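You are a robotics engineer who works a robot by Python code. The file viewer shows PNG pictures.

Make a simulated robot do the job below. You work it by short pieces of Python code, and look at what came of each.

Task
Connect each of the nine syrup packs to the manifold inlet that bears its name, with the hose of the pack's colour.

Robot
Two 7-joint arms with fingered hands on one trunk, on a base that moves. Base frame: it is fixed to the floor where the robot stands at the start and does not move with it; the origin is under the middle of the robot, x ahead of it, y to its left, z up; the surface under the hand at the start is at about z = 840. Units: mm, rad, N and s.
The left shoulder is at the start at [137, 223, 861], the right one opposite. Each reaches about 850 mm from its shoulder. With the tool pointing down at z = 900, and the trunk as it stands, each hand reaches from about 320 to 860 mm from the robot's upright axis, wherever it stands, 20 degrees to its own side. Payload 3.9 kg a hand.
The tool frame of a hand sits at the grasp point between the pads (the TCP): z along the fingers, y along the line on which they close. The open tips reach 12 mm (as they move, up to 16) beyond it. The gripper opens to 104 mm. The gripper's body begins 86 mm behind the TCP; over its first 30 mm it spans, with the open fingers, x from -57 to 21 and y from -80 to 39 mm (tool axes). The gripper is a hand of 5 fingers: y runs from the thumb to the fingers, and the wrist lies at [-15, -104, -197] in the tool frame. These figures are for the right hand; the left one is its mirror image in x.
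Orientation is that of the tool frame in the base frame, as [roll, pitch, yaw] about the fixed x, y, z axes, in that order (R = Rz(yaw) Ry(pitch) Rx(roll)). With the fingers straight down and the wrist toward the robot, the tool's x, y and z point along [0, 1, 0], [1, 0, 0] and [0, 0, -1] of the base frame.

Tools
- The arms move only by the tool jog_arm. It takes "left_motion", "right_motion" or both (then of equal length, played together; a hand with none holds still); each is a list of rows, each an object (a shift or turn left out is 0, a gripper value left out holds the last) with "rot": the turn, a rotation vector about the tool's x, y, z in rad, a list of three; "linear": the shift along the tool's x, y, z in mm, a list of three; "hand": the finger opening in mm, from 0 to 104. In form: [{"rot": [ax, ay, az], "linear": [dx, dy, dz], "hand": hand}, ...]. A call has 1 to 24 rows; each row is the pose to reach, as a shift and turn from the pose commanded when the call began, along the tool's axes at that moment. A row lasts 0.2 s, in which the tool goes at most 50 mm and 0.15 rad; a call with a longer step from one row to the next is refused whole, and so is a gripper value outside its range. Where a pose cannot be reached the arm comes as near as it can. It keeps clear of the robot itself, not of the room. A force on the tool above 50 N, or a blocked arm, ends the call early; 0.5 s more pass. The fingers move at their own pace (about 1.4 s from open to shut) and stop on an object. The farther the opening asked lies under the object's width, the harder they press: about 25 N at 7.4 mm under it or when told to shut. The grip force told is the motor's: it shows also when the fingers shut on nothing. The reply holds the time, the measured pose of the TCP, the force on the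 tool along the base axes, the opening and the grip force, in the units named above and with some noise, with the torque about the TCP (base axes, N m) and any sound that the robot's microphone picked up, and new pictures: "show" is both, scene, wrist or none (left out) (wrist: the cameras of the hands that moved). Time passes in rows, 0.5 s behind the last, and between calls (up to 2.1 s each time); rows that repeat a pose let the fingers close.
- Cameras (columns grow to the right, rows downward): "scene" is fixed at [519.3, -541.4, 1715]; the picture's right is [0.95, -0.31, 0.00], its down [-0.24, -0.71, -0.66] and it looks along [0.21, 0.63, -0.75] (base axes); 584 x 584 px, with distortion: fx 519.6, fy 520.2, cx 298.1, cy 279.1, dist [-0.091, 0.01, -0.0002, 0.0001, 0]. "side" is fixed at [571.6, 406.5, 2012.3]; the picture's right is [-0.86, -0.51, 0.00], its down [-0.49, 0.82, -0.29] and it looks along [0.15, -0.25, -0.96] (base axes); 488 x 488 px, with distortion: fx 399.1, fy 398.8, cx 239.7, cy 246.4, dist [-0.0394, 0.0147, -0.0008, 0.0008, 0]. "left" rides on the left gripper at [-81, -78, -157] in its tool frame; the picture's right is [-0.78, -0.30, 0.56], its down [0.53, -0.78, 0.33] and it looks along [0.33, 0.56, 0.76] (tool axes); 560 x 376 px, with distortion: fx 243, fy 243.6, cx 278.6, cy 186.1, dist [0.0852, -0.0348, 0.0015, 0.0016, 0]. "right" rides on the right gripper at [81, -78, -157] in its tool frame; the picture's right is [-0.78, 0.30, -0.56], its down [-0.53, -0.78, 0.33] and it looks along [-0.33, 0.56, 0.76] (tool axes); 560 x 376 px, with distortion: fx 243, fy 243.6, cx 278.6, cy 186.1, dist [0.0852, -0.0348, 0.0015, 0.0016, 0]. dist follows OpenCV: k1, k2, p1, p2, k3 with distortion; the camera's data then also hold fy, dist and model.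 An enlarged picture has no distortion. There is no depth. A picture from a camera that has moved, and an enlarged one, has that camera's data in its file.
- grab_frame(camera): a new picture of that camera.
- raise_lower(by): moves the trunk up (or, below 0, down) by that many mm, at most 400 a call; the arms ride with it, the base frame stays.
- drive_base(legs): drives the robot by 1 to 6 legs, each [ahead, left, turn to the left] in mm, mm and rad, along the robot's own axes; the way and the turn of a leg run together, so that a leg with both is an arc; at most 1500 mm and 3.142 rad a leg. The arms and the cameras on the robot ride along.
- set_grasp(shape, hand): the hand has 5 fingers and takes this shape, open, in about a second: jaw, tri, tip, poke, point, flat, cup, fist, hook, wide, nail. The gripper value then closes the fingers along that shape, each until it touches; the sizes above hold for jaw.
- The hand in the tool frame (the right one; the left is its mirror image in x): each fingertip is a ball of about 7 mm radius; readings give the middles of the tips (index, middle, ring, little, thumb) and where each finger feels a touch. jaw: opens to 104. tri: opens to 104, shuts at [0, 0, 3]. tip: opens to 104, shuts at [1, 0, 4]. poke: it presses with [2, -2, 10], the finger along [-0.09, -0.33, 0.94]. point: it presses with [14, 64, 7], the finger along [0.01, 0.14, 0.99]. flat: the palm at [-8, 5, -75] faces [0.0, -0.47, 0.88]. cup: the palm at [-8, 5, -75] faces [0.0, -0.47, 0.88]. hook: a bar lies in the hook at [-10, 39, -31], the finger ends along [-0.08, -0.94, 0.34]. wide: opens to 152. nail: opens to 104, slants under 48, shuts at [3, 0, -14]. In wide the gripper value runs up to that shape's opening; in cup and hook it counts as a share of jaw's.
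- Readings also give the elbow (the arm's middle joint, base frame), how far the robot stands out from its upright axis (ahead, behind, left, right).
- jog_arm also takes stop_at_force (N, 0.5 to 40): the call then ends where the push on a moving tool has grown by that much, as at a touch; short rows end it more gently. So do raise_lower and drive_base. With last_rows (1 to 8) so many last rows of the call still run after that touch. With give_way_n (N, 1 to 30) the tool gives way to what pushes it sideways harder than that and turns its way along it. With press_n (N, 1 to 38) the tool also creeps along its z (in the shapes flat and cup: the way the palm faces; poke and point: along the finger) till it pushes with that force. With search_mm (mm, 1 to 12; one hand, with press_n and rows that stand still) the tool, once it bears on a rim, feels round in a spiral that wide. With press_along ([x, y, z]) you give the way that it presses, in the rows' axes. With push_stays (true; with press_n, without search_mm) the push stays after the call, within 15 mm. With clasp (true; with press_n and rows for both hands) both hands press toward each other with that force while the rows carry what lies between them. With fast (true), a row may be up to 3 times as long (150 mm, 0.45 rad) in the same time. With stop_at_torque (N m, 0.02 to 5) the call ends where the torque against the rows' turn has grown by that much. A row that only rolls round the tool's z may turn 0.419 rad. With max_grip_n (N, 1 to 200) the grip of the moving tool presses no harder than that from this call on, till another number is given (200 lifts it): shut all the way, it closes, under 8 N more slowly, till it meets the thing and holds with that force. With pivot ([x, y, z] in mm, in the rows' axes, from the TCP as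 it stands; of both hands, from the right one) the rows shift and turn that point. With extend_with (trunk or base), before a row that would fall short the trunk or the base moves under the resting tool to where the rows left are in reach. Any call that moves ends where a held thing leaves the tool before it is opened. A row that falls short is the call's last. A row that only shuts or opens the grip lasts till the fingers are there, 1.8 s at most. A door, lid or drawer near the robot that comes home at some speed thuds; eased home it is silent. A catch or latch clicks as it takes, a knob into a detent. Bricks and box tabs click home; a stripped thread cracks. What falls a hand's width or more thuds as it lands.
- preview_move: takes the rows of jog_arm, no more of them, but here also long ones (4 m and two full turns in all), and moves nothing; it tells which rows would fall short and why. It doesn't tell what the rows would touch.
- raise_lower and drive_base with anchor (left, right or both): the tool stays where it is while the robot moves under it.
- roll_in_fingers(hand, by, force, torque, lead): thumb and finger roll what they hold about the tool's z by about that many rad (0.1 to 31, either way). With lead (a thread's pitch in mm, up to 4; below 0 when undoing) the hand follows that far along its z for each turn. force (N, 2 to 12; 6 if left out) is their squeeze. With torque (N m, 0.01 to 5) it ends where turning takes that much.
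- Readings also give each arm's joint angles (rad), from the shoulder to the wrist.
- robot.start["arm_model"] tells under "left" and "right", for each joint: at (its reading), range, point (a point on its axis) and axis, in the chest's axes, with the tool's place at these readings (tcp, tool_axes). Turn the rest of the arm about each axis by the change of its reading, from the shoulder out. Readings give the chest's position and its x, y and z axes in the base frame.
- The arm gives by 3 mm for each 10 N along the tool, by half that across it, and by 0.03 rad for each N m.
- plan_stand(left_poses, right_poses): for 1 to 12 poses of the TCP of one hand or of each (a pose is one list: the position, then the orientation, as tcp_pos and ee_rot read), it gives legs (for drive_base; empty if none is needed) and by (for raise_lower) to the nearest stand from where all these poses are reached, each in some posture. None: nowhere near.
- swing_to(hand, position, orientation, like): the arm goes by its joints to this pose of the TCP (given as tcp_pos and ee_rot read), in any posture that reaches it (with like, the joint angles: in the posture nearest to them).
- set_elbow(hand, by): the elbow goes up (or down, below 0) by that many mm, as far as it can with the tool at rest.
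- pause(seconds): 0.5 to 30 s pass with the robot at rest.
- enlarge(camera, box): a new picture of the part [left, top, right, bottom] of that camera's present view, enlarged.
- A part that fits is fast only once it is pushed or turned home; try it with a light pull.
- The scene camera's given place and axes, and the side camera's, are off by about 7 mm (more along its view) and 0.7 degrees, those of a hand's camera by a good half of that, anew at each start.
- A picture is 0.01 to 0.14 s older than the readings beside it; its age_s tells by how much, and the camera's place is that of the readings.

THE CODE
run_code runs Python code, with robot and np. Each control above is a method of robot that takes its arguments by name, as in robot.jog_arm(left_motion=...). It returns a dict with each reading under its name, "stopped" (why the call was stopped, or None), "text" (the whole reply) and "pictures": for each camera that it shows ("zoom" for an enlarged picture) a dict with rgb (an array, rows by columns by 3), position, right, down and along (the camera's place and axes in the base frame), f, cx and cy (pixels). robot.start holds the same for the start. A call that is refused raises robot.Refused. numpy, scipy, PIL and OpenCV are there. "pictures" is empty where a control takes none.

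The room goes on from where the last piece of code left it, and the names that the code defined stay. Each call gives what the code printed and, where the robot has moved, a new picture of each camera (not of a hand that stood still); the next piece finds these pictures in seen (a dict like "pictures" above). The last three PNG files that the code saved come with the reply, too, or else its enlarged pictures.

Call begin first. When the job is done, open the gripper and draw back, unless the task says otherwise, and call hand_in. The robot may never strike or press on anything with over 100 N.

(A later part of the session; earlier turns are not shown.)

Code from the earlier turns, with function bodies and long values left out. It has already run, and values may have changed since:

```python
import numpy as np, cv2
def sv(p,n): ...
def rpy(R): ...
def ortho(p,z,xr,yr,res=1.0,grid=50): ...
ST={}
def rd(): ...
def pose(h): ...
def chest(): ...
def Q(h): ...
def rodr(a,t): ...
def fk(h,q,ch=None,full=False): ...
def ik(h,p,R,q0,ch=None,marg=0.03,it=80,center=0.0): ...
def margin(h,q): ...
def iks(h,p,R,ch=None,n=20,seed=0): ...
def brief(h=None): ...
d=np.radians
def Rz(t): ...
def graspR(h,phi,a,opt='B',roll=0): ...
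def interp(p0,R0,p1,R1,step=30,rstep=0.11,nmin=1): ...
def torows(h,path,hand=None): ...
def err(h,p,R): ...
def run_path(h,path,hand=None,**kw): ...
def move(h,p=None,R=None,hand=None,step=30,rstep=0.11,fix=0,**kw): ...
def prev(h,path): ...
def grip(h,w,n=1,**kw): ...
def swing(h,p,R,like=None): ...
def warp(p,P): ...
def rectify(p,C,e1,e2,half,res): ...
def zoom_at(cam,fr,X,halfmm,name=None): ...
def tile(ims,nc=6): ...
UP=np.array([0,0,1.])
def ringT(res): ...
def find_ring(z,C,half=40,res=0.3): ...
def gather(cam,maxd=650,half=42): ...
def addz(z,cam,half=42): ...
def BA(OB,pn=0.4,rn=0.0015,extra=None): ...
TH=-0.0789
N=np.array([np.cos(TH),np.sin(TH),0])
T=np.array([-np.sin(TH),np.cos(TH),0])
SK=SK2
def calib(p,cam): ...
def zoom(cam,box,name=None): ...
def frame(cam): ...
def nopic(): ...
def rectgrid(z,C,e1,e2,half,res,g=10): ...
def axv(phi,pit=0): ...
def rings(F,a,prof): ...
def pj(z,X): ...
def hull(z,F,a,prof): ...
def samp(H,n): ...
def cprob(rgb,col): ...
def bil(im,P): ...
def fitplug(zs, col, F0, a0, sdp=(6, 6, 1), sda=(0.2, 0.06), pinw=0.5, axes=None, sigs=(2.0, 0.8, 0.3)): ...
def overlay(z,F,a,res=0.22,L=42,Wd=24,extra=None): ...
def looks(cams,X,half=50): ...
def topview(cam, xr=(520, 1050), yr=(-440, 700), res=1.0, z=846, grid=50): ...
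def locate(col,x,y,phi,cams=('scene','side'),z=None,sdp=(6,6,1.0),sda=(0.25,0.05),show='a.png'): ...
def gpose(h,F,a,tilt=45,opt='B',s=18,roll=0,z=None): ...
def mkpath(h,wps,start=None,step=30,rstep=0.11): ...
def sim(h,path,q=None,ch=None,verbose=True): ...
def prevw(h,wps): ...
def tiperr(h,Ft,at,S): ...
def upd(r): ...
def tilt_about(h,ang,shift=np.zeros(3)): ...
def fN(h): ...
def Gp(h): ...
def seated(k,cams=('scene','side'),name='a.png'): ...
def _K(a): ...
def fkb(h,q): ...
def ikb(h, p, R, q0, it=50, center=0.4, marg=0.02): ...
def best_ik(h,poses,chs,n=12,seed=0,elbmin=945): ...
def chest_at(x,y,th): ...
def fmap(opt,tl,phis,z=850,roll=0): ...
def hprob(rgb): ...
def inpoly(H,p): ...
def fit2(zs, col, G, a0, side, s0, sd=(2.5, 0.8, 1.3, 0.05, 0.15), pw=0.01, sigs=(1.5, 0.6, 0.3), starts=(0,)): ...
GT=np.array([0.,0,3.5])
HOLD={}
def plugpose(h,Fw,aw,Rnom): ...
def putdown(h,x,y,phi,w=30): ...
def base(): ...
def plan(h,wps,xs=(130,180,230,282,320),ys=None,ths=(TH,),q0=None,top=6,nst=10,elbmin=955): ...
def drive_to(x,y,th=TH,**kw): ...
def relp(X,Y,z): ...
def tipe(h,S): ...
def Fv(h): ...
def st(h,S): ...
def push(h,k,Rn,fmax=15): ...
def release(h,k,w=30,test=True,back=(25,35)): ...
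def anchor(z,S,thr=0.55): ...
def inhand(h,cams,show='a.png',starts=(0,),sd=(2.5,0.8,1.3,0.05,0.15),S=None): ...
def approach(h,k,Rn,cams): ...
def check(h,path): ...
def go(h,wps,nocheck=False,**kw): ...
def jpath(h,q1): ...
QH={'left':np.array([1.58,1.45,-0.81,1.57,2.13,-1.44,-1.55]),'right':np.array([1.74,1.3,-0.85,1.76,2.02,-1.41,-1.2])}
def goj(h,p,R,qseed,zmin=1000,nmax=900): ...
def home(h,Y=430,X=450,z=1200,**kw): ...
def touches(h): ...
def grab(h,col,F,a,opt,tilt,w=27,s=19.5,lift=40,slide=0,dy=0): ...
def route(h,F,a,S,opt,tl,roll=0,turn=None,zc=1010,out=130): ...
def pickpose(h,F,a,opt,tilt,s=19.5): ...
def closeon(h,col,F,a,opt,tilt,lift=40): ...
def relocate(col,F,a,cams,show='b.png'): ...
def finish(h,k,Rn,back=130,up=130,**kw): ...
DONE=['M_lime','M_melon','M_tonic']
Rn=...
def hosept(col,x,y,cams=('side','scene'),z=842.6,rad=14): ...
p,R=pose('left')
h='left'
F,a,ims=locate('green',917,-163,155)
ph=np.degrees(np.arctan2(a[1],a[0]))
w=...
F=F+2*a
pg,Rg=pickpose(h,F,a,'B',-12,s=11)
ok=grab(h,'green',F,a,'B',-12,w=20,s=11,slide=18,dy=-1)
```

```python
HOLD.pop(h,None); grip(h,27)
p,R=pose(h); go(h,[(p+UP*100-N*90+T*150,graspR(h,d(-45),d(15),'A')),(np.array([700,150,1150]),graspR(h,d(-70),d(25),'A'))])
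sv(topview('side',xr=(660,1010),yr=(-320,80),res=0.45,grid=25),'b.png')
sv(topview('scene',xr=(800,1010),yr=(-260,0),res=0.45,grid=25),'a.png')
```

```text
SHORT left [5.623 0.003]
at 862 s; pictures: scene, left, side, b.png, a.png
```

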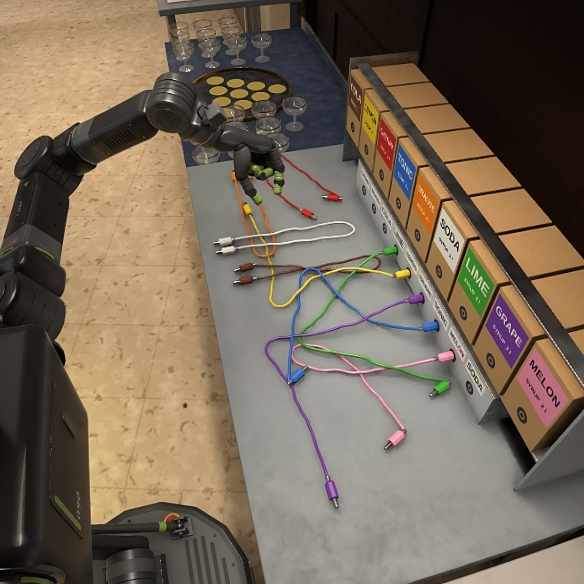

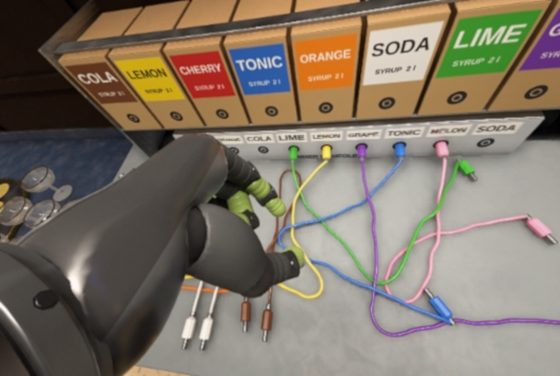

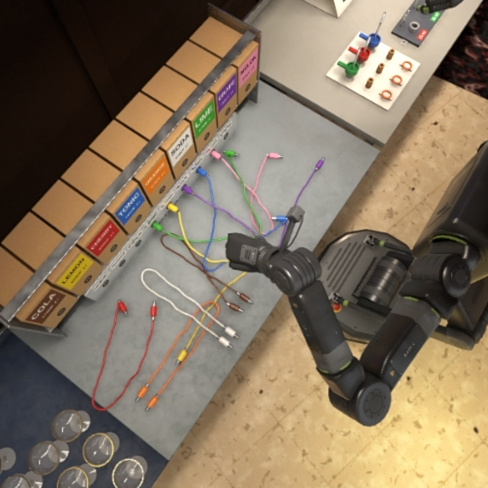

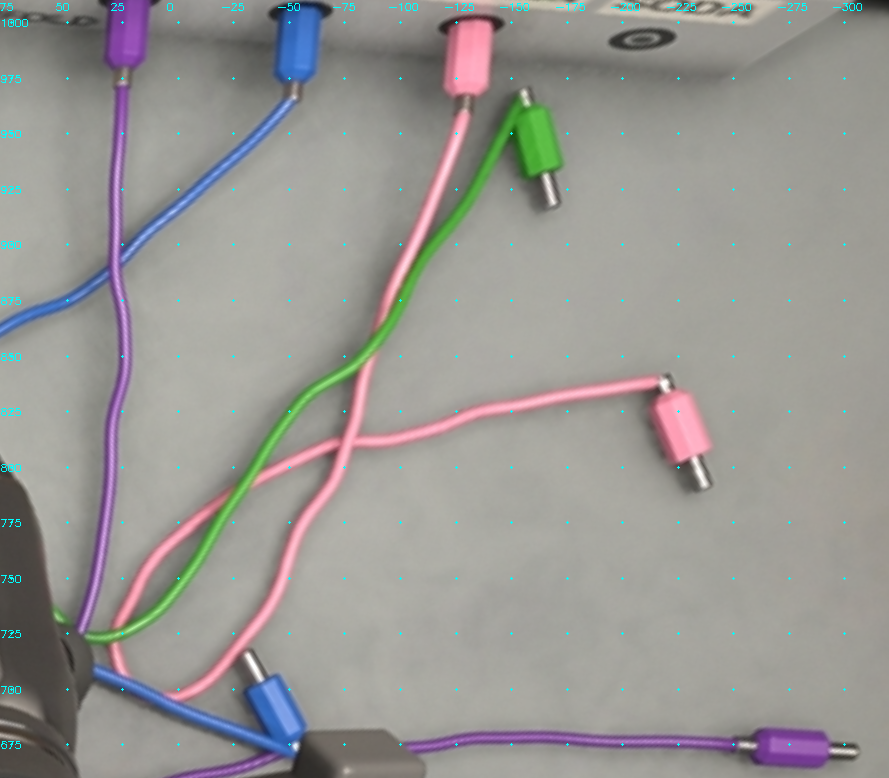

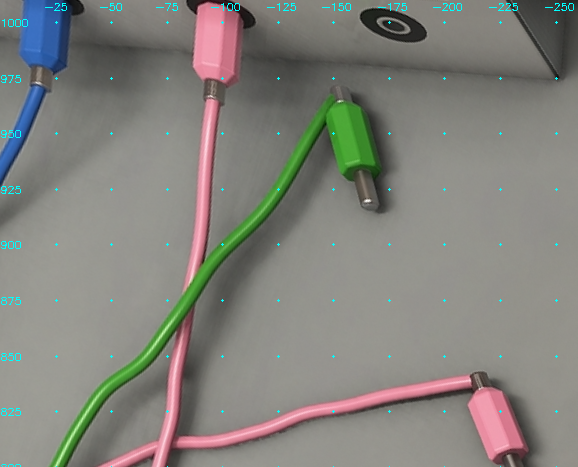

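```python
h='right'
F,a,ims=locate('green',948,-159,-165,cams=('scene','side','left')); ph=np.degrees(np.arctan2(-a[1],-a[0])); print(ph)
Gp_=F+a*7; Gp_[2]=850.2; Rg=graspR(h,d(ph),d(30)); pg=Gp_-Rg@GT
Re=graspR(h,d(100),d(30))
w=[(pg+UP*60,Rg),(pg,Rg),(pg+UP*50-N*30,Rg),(np.array([810,-190,920]),graspR(h,d(55),d(30))),(np.array([765,-190,900]),Re),(np.array([765,-215,853]),Re)]
plan(h,w,xs=(282,320),ys=np.arange(-200,151,50),top=4,q0=QH[h])
```

```text
green F [ 931.879 -163.574  848.783] C [ 947.255 -159.171  848.351] phi -164.0 pit 1.5 [0.522 0.251 0.507]
15.980579193807882
[ 320.   -200.     -0.08] m 0.17 [ 1.45  0.19 -1.32  1.12  1.7  -0.96 -1.33] -> [ 1.46  0.13 -1.54  0.97  2.16 -1.78 -2.69]
[ 320.   -150.     -0.08] m 0.15 [ 1.43  0.31 -1.28  1.19  1.73 -1.   -1.38] -> [ 1.47  0.26 -1.56  1.05  2.17 -1.8  -2.73]
[ 320.   -100.     -0.08] m 0.12 [ 1.41  0.41 -1.25  1.22  1.77 -1.04 -1.46] -> [ 1.48  0.36 -1.58  1.09  2.17 -1.83 -2.79]
[ 282.   -200.     -0.08] m 0.06 [ 1.47  0.08 -1.29  0.84  1.78 -1.01 -1.51] -> [ 1.48 -0.02 -1.55  0.61  2.13 -1.9  -2.86]
[ 241.5  -217.     -0.06] m -0.09 [ 1.56 -0.22 -1.18  0.19  1.85 -1.11 -1.87] -> [ 1.5  -0.27 -1.46  0.07  1.97 -1.99 -2.98]
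at 862 s; pictures: a.png
```

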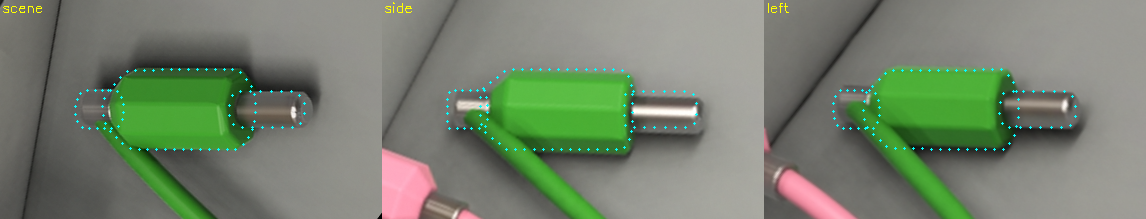

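```python
home('left',Y=430,X=420,z=1220)
drive_to(315,-110)
Gp_=F+a*8+T*1.0; Gp_[2]=850.2; pg=Gp_-Rg@GT
grip(h,16)
go(h,[(pg+UP*130-N*100,Rg),(pg+UP*28-N*6,Rg)],fix=2,stop_at_force=5)
move(h,pg+UP*3,Rg,step=4,stop_at_force=4); move(h,pg,Rg,stop_at_force=4); rd(); print(pose(h)[0]-pg,Fv(h),touches(h))
zs=looks(('right','side','left','scene'),Gp_,35); sv(tile([z['rgb'][:376,:560] for z in zs],2),'a.png')
```

```text
jpath min z 1148 max N 684
left q [ 2.02  1.5  -1.24  1.62  2.19 -1.46 -1.51]
base [ 319.4   -105.3     -0.056] None
[-0.387  0.161  0.869] [ 0.102 -0.142 -0.33 ] []
at 901 s; pictures: scene, right, left, side, a.png
```

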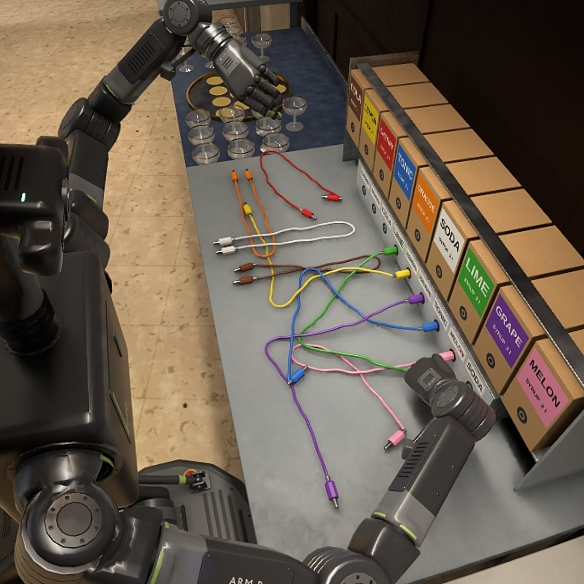

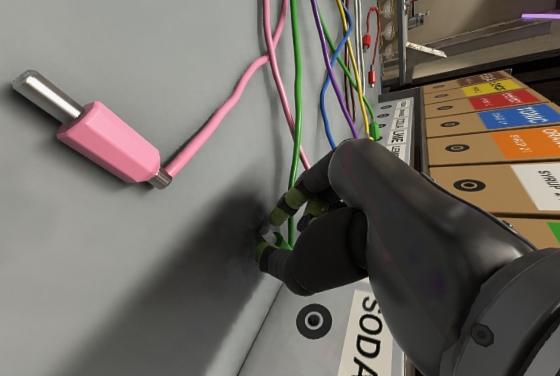

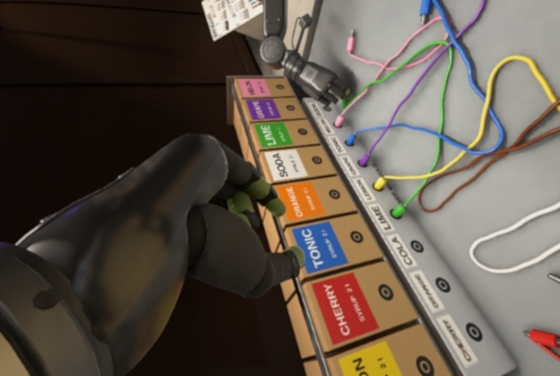

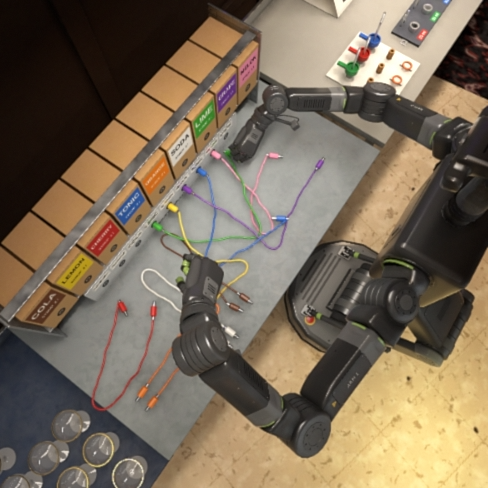

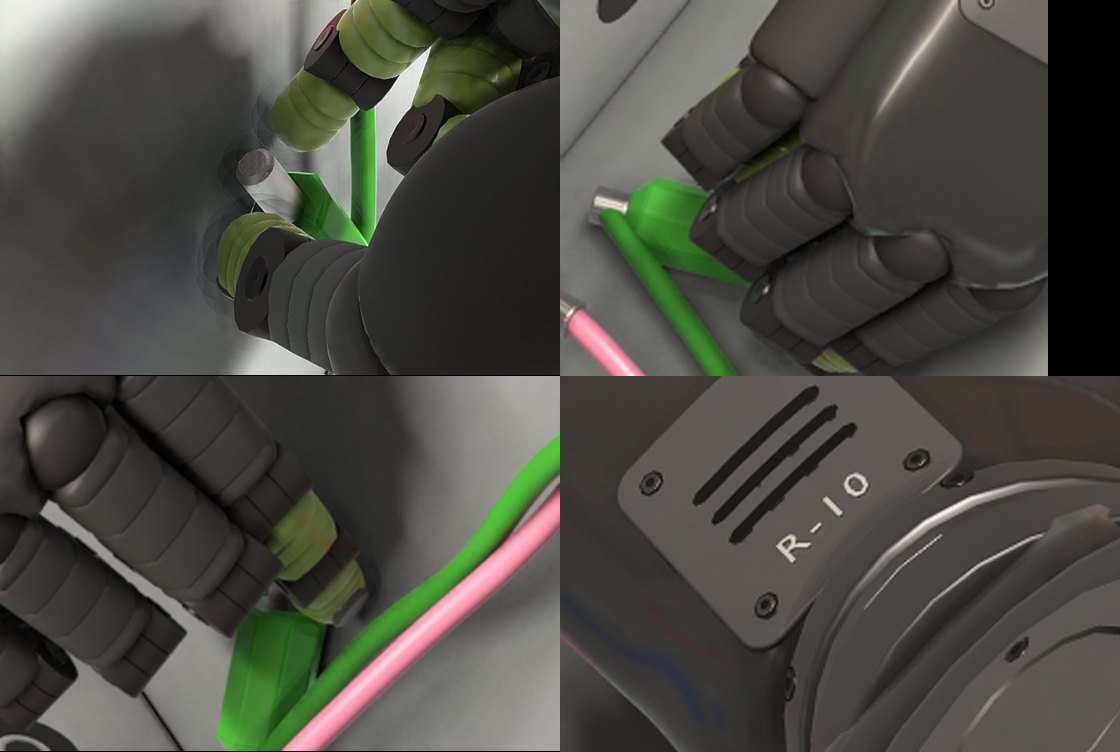

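```python
p,R=pose(h); move(h,p-UP*1.5,R,stop_at_force=3); print(pose(h)[0]-pg,touches(h))
grip(h,0,3); print(ST[h+'_gripper_width'],ST[h+'_grasp_force'],Fv(h),touches(h))
p,R=pose(h); move(h,p+UP*12-N*20,R,step=5,stop_at_force=5); print(ST[h+'_gripper_width'],ST[h+'_grasp_force'],Fv(h),touches(h))
zs=looks(('right','left'),pose(h)[0]+N*10,40); sv(tile([z['rgb'][:376,:560] for z in zs],2),'a.png')
```

```text
[-0.887  0.861 -1.331] []
1.6 25.0 [ 0.018 -0.36   0.8  ] [[0.8, 0.3, 3.9], [-0.2, -5.7, 4.2]]
STOP stopped in row 5 (right hand): the held thing left the tool; the commanded pose is now the measured one
1.4 25.1 [ 0.645 -0.551  0.3  ] []
at 905 s; pictures: scene, right, side, a.png
```

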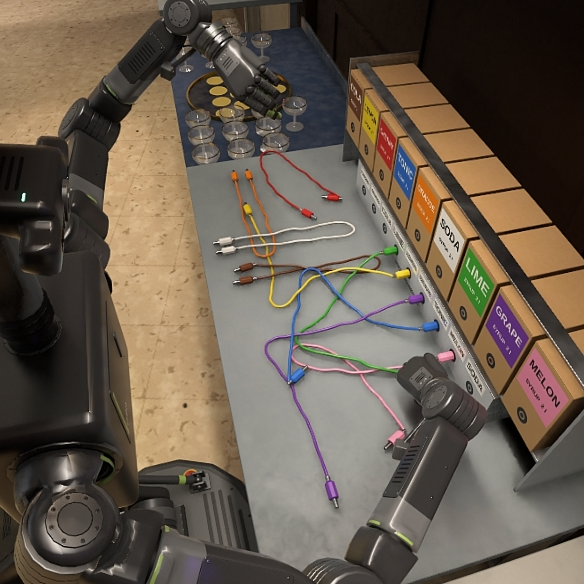

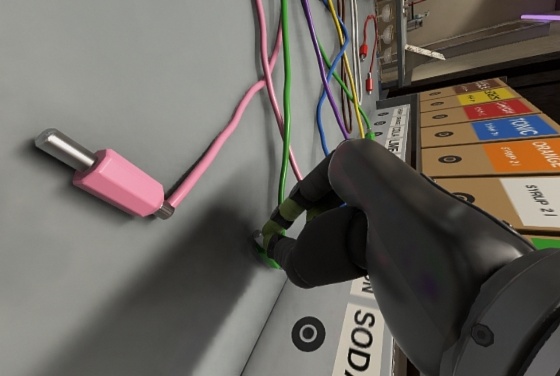

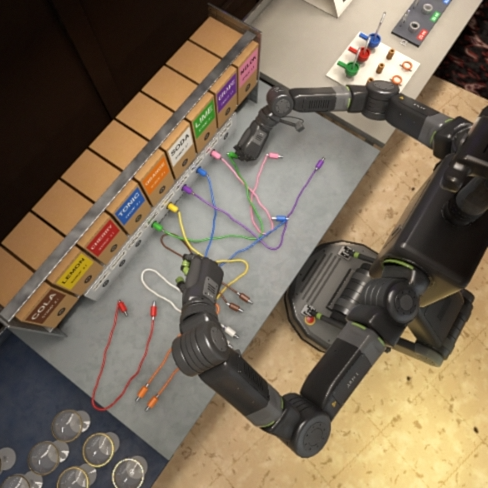

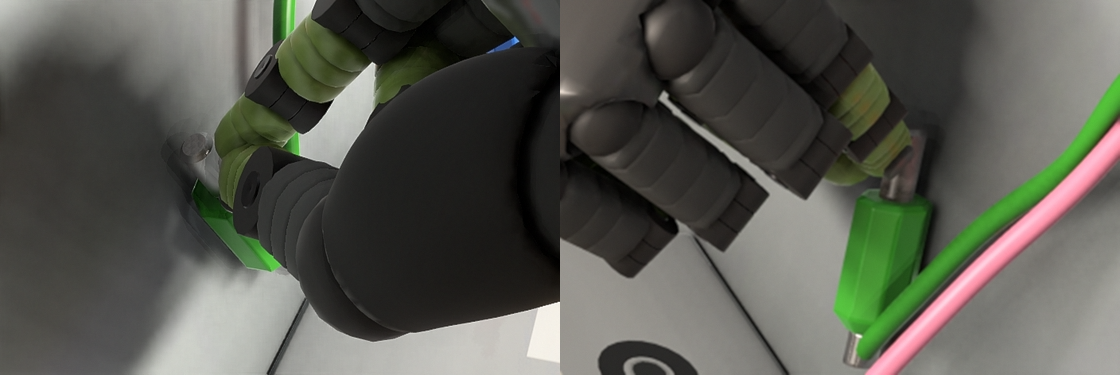

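```python
grip(h,20); p,R=pose(h); go(h,[(p+UP*60-N*60-T*40,R)])
F,a,ims=locate('green',935,-159,-164,cams=('right','side','left'),sdp=(12,6,1)); ph=np.degrees(np.arctan2(-a[1],-a[0]))
sv(topview('side',xr=(870,1000),yr=(-220,-80),res=0.3,grid=10),'b.png')
```

```text
green F [ 918.986 -161.877  847.94 ] C [ 934.498 -157.961  848.082] phi -165.8 pit -0.5 [0.329 0.637 0.602]
at 907 s; pictures: scene, right, side, a.png, b.png
```

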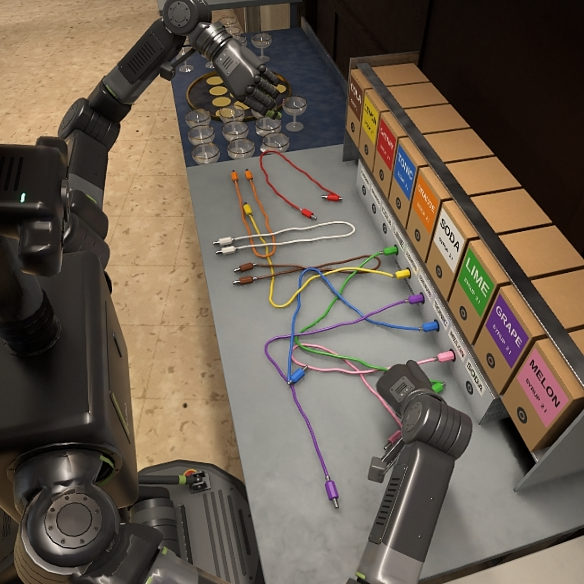

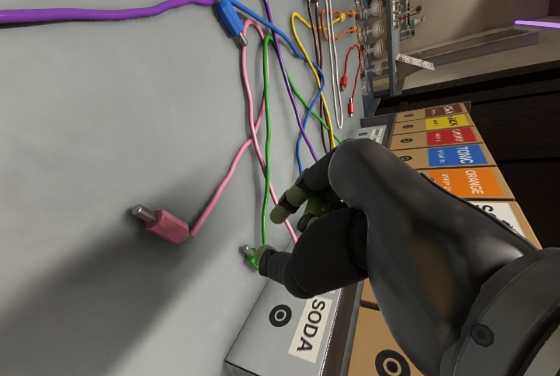

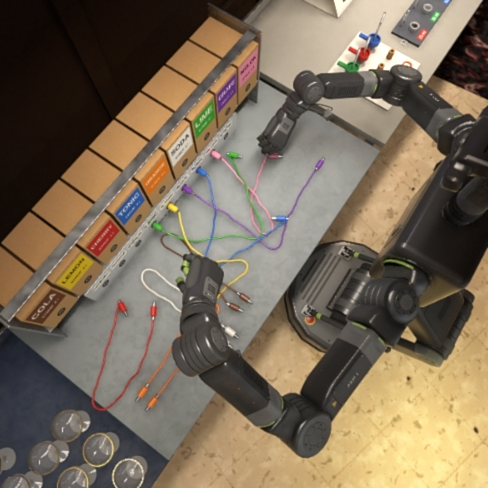

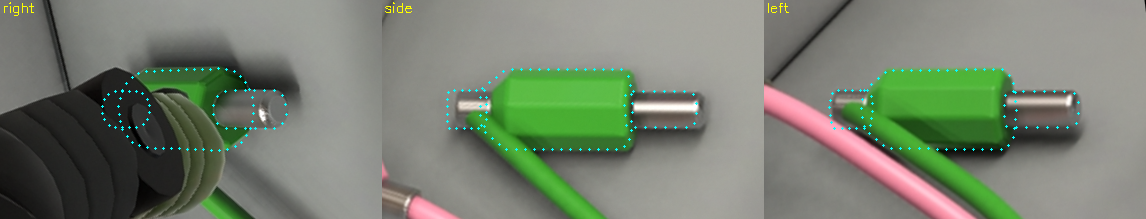

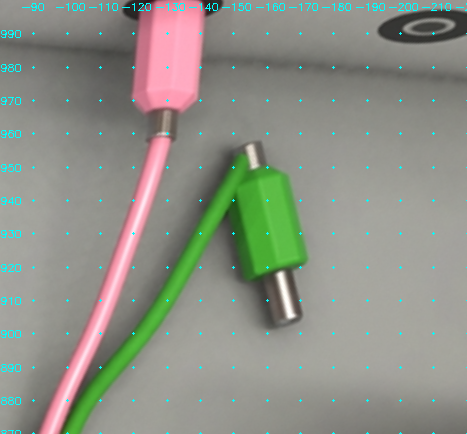

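```python
F=F+a*0.8
Gp_=F-a*7; Gp_[2]=850.2; Rg=graspR(h,d(ph),d(25)); pg=Gp_-Rg@GT
go(h,[(pg+UP*28+a*8,Rg)],fix=2,stop_at_force=5)
move(h,pg+UP*3+a*2,Rg,step=4,stop_at_force=4); move(h,pg,Rg,stop_at_force=4); rd(); print(pose(h)[0]-pg,Fv(h),touches(h))
z0=looks(('right','left'),Gp_,35)
grip(h,0,3); print(ST[h+'_gripper_width'],ST[h+'_grasp_force'],Fv(h),touches(h))
p,R=pose(h); move(h,p+UP*15-N*20,R,step=5,stop_at_force=5); print(ST[h+'_gripper_width'],ST[h+'_grasp_force'],Fv(h),touches(h))
zs=looks(('right','left'),pose(h)[0]+N*10,40); sv(tile([z['rgb'][:376,:560] for z in z0+zs],2),'a.png')
```

```text
[-0.163 -2.378  0.328] [-0.252  0.02   0.21 ] []
11.1 24.7 [-0.247  0.081  0.18 ] [[0.4, 6.8, 3.9], [0.5, -10.3, 1.9]]
11.1 25.3 [-0.084 -0.207 -0.1  ] [[0.4, 6.6, 3.7], [0.3, -8.7, 3.6]]
at 919 s; pictures: scene, right, side, a.png
```

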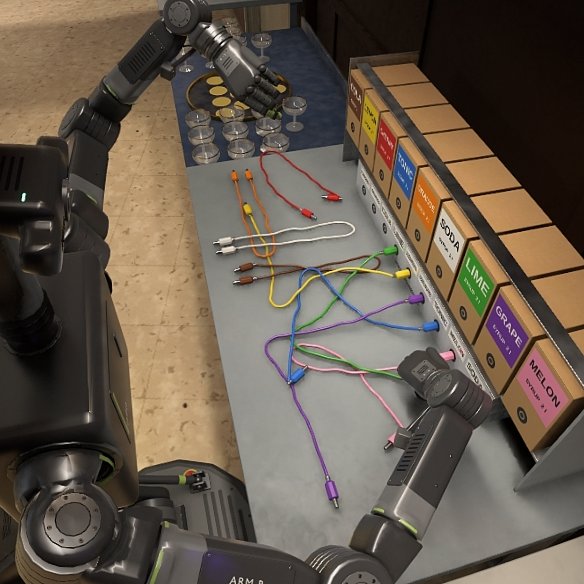

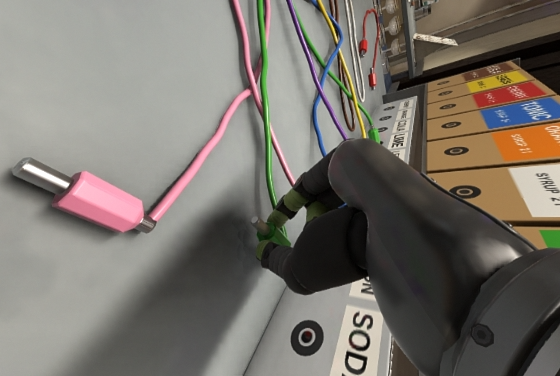

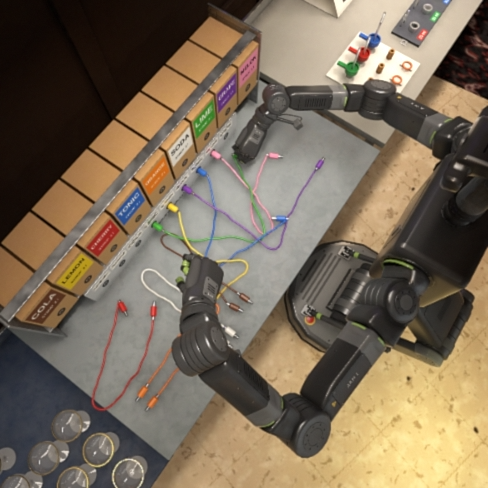

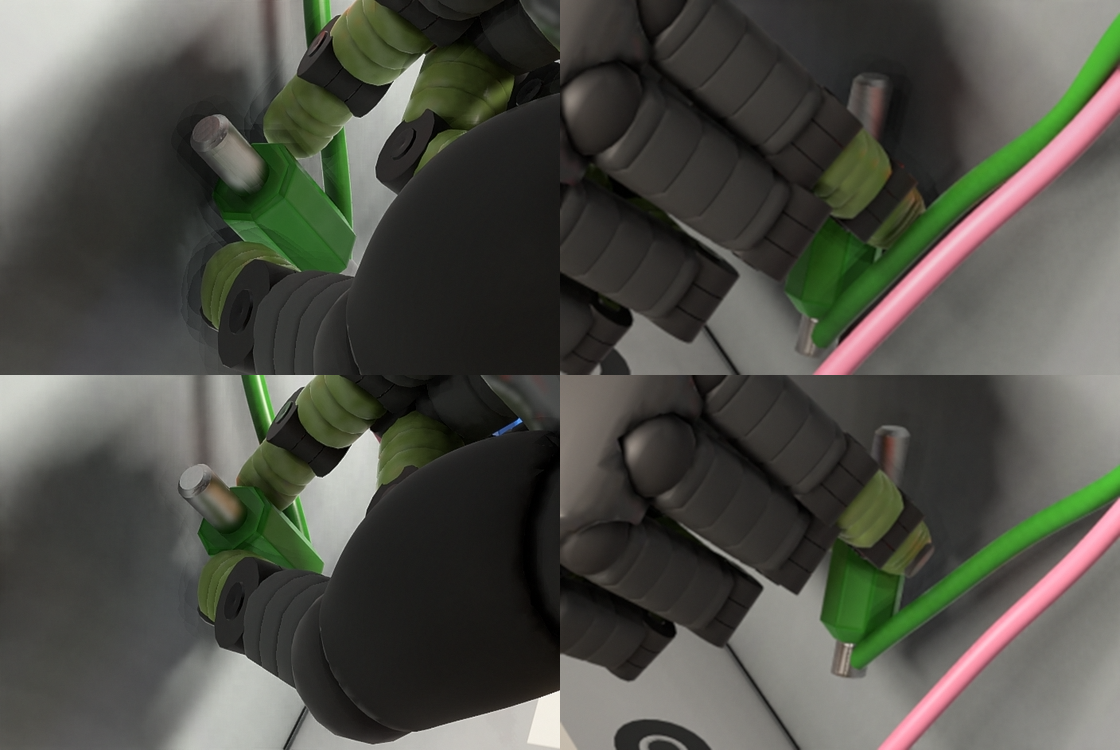

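```python
Re=graspR(h,d(85),d(25)); pe=np.array([755,-235,850.8])-Re@GT
p,R=pose(h)
go(h,[(p+UP*45-N*20,R),([820,-200,920],graspR(h,d(50),d(25))),(pe+UP*50+T*15,Re),(pe+UP*12+T*8,Re)],stop_at_force=5)
move(h,pe,Re,step=3,stop_at_force=3); print(pose(h)[0]-pe,Fv(h),touches(h))
grip(h,28); p,R=pose(h); go(h,[(p+UP*50,R),(relp(380,-380,1200),graspR(h,d(20),d(45)))])
sv(topview('side',xr=(600,1010),yr=(-400,200),res=0.6),'b.png')
```

```text
[0.129 0.374 0.128] [ 0.215 -0.184  0.4  ] [[0.6, 8.0, 3.4], [-0.5, -8.3, 2.3]]
at 938 s; pictures: scene, right, side, b.png
```

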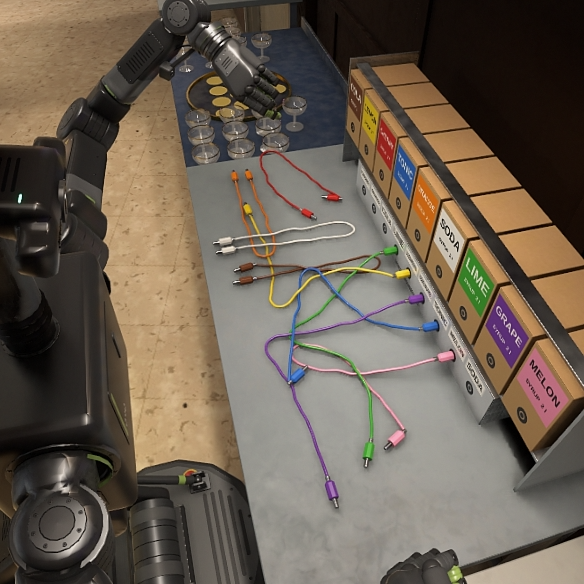

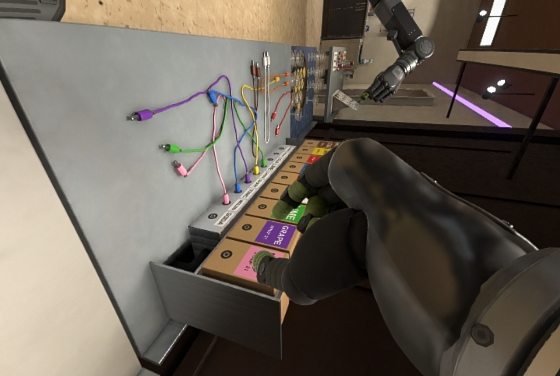

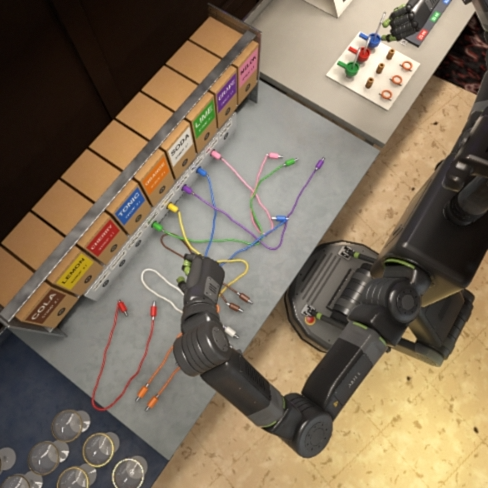

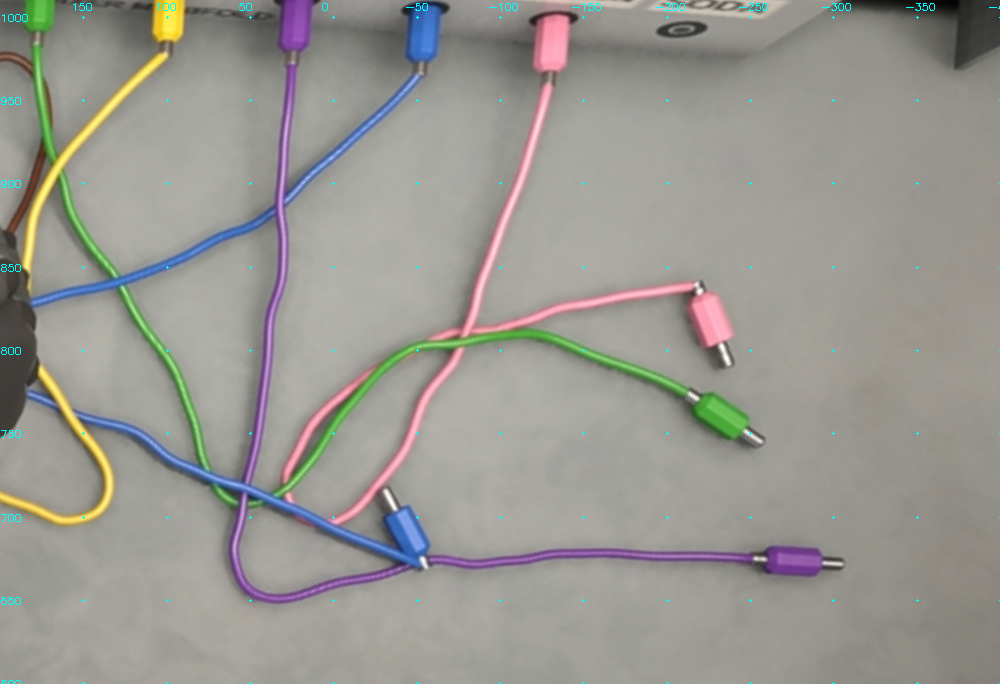

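```python
go('left',[(relp(400,150,1230),graspR('left',TH,d(45)))])
F,a,ims=locate('white',648.6,369.4,176); ph=np.degrees(np.arctan2(a[1],a[0]))%360
S=SK['M_soda']
w=route('right',F,a,S,'A',36,25,turn=ph,zc=1080)
plan('right',w,xs=(282,320,345),ys=np.arange(100,451,50),top=4)
plan('right',w[:4],xs=(282,320),ys=np.arange(100,601,50),top=3); print(Q('right'))
```

```text
white F [632.884 370.661 846.996] C [648.831 369.411 847.382] phi 175.5 pit -1.4 [0.583 0.476]
[282.   300.    -0.08] m 0.48 [ 1.42  0.21 -1.42  1.36  2.13 -1.25 -0.34] -> [ 1.53  0.74 -1.57  0.88  1.14 -1.03  2.18]
[282.   250.    -0.08] m 0.43 [ 1.45  0.07 -1.47  1.25  2.15 -1.21 -0.33] -> [ 1.56  0.72 -1.62  1.02  1.1  -1.08  2.35]
[282.   350.    -0.08] m 0.49 [ 1.29  0.31 -1.24  1.44  2.01 -1.4  -0.32] -> [ 1.51  0.71 -1.48  0.67  1.2  -0.99  1.97]
[320.   400.    -0.08] m 0.51 [ 1.33  0.52 -1.33  1.67  2.1  -1.31 -0.32] -> [ 1.46  0.85 -1.41  0.76  1.2  -0.99  1.9 ]
[ 319.4  -105.4    -0.06] m -0.61 [ 1.74 -0.38 -1.98  1.12 -2.84 -0.43 -0.66] -> [ 1.79  0.14 -2.03  1.26 -1.89  1.28  0.02]
[320.   250.    -0.08] m 0.48 [ 1.39  0.12 -1.41  1.43  2.03 -1.17 -0.2 ] -> [ 1.72  0.56 -1.29  1.82  2.   -1.11  0.56]
[282.   300.    -0.08] m 0.57 [ 1.42  0.21 -1.42  1.36  2.13 -1.25 -0.34] -> [ 1.69  0.63 -1.27  1.69  2.08 -1.21  0.37]
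[282.   250.    -0.08] m 0.43 [ 1.45  0.07 -1.47  1.25  2.15 -1.21 -0.33] -> [ 1.72  0.51 -1.32  1.66  2.04 -1.14  0.44]
[ 319.4  -105.4    -0.06] m -0.86 [ 1.5  -0.38 -1.72  0.84 -1.13  0.71 -2.98] -> [ 1.87 -0.38 -1.45  0.93 -1.28  0.89 -2.41]
[ 1.431  1.487 -0.686  1.662  2.414 -1.602 -1.758]
at 941 s; pictures: scene, left, side, a.png
```

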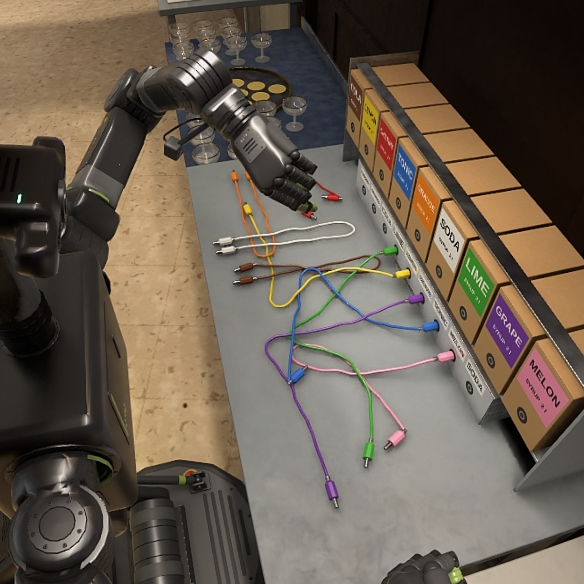

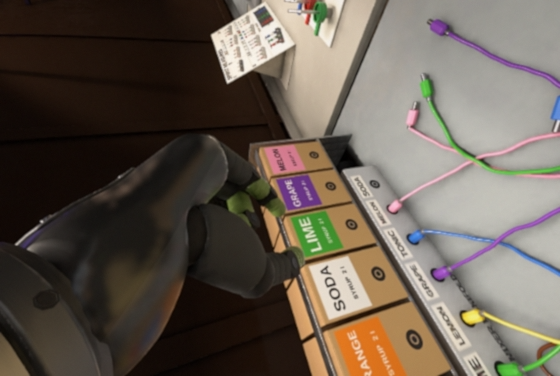

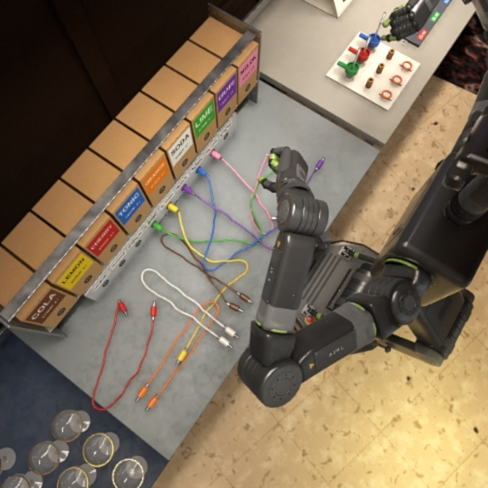

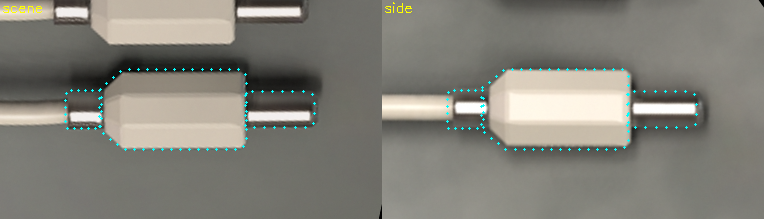

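```python
h='right'
go('left',[(relp(400,420,1230),graspR('left',TH,d(45)))])
drive_to(290,310)
pg,Rg=pickpose(h,F,a,'A',35); grip(h,23)
goj(h,pg+UP*200-T*80,Rg,np.array([1.42,0.3,-1.42,1.4,2.1,-1.25,-0.3]))
go(h,[(pg+UP*45,Rg)],fix=1); brief(h)
F,a=relocate('white',F,a,('right','side','left'))
```

```text
base [291.9   300.3    -0.049] None
jpath min z 1054 max N 691
right q [ 1.54  0.46 -1.28  1.57  2.25 -1.4  -0.21]
right p [654.2, 368.4, 900.5] rot [-3.14, -0.607, 3.065] F [1.0, 0.0, 0.7] w 23.4 g 0.1 q [1.325, 0.25, -1.435, 1.405, 2.058, -1.201, -0.361] elb [610.7, -4.7, 1060.3]
white moved [-2.3 -0.4  1.9] C [646.5 369.  849.3] phi 175.2 pit -1.8 [ 0.17 -0.06  0.04]
at 955 s; pictures: scene, right, left, side, b.png
```

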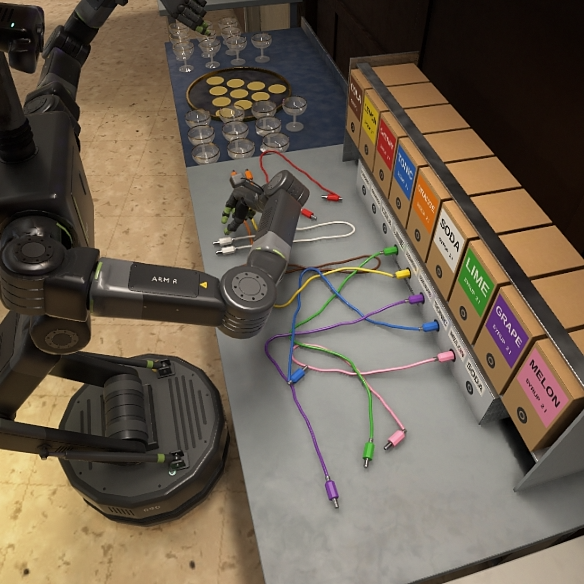

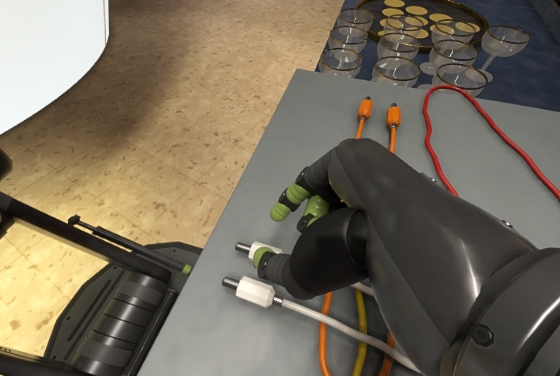

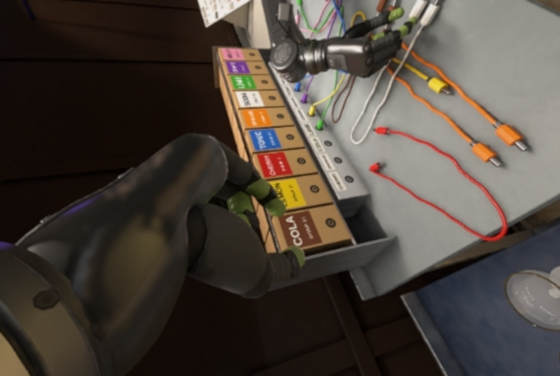

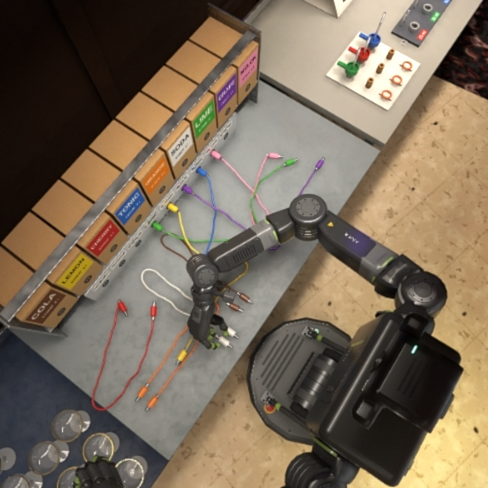

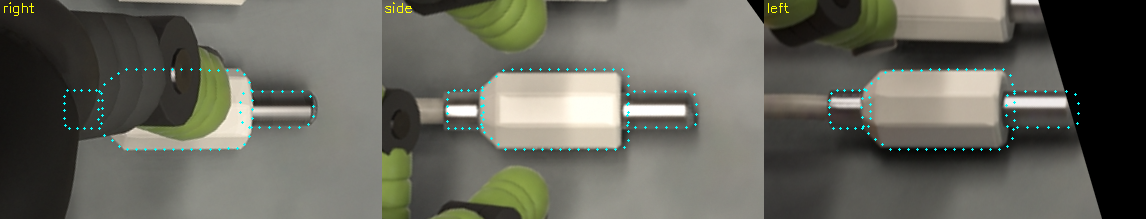

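```python
F=F+np.array([1.2,0,0]); F[2]=847.8; a=axv(d(175.4))
ok=grab(h,'white',F,a,'A',35,w=23,s=19,dy=1.0)
if ok:
    inhand(h,('right','side'),show='b.png')
    Rn=graspR(h,TH,d(35),'A',d(25)); p,R=pose(h)
    go(h,[([690,340,1000],graspR(h,d(160),d(35),'A')),([740,240,1160],graspR(h,d(120),d(40),'A',d(5))),([790,60,1190],graspR(h,d(70),d(40),'A',d(15))),([830,-110,1100],graspR(h,d(25),d(35),'A',d(22))),plugpose(h,S-N*90+UP*60,N,Rn)],stop_at_force=5)
    brief(h)
```

```text
at grasp [-2.7 -0.6 -0.7] [0.2, 0.5, 1.5] [[-5.2, -21.0, 10.6]]
closed w 12.4 g 10.9 F [-0.4, 0.1, -0.5] [[1.8, 7.4, 4.1], [0.1, -9.9, 3.5]]
closed w 12.8 g 25.2 F [0.1, -0.9, -0.1] [[0.8, 8.6, 3.1], [-0.1, -7.2, 2.5]]
lifted w 12.8 g 25.0 F [0.0, -0.1, -0.1] [[0.9, 7.2, 3.0], [-0.2, -7.9, 1.8]]
inhand s 17.1 off [ 0.4  1.1 -0.4] tilt 36.4 yaw -3.3 tip [26.1 -0.7 22.1] [0.27 0.17]
Traceback (most recent call last):
  File "code94", line 7, in <module>
    go(h,[([690,340,1000],graspR(h,d(160),d(35),'A')),([740,240,1160],graspR(h,d(120),d(40),'A',d(5))),([790,60,1190],graspR(h,d(70),d(40),'A',d(15))),([830,-110,1100],graspR(h,d(25),d(35),'A',d(22))),plugpose(h,S-N*90+UP*60,N,Rn)],stop_at_force=5)
    ~~^^^^^^^^^^^^^^^^^^^^^^^^^^^^^^^^^^^^^^^^^^^^^^^^^^^^^^^^^^^^^^^^^^^^^^^^^^^^^^^^^^^^^^^^^^^^^^^^^^^^^^^^^^^^^^^^^^^^^^^^^^^^^^^^^^^^^^^^^^^^^^^^^^^^^^^^^^^^^^^^^^^^^^^^^^^^^^^^^^^^^^^^^^^^^^^^^^^^^^^^^^^^^^^^^^^^^^^^^^^^^^^^^^^^^^^^^^^^^^^^^^
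RuntimeError: preview: right hand would fall short: row 16 (row 16: the arm is stretched; short by 45.0 mm and 4.52 rad; another posture of the arm reaches the last pose; with extend_with the robot looks for a place from which the rows are in reach)
at 969 s; pictures: scene, right, side, b.png
```

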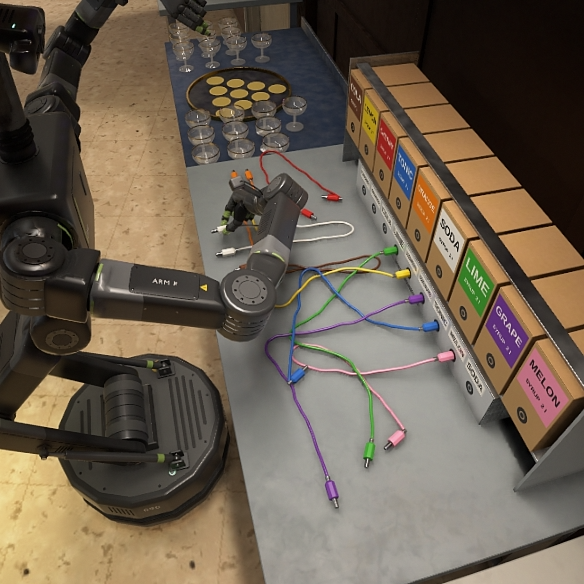

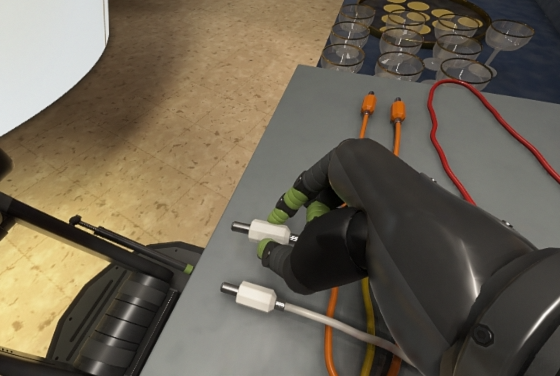

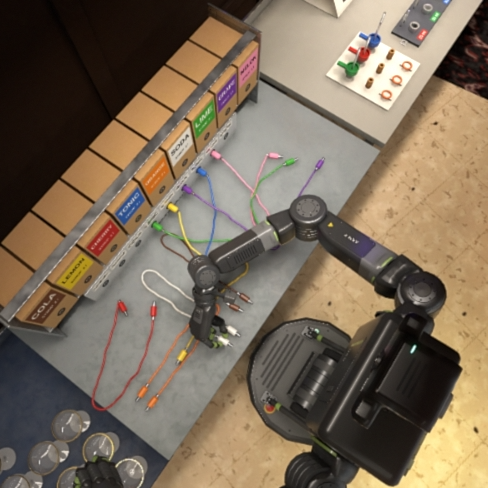

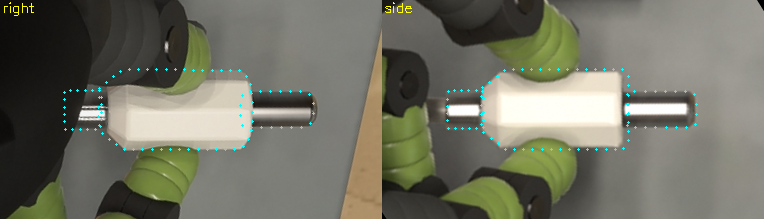

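```python
go(h,[([690,340,1000],graspR(h,d(160),d(35),'A')),([740,240,1160],graspR(h,d(120),d(40),'A',d(5))),([790,60,1190],graspR(h,d(70),d(40),'A',d(15)))],stop_at_force=5)
go(h,[([830,-110,1100],graspR(h,d(25),d(35),'A',d(22))),plugpose(h,S-N*90+UP*60,N,Rn)],stop_at_force=5)
go('left',[([760,330,1150],graspR('left',TH-0.3,d(45)))])
approach(h,'M_soda',Rn,('right','scene','side','left')); brief(h)
```

```text
SHORT right [7.344 0.004]
SHORT right [5.295 0.007]
SHORT right [6.759 0.004]
anchor [('right', 1.1), ('scene', 0.2), ('side', 0.4), ('left', 1.2)]
inhand s 15.5 off [ 1.1 -1.3 -2.2] tilt 27.9 yaw -1.4 tip [28.1 -2.  15.5] [ 0.07  0.09  0.07 -0.01]
anchor [('right', None), ('scene', 0.2), ('side', 0.3), ('left', 1.2)]
inhand s 17.6 off [ 0.6  0.2 -1. ] tilt 31.2 yaw -1.1 tip [28.5 -0.5 19.3] [-0.02  0.01  0.06 -0.08]
  tip [-3.5  0.7 -2.1] [ 1.  -2.8] F [-0.2  0.3 -0.2] w 12.5 g 25.3 
right p [942.8, -188.6, 880.8] rot [-2.66, -0.432, -0.322] F [0.6, 0.1, 0.1] w 12.5 g 25.3 q [1.587, 0.77, -1.766, 0.899, 1.328, -1.059, 2.122] elb [540.8, -154.2, 1136.3]
at 1019 s; pictures: scene, right, left, side, a.png
```

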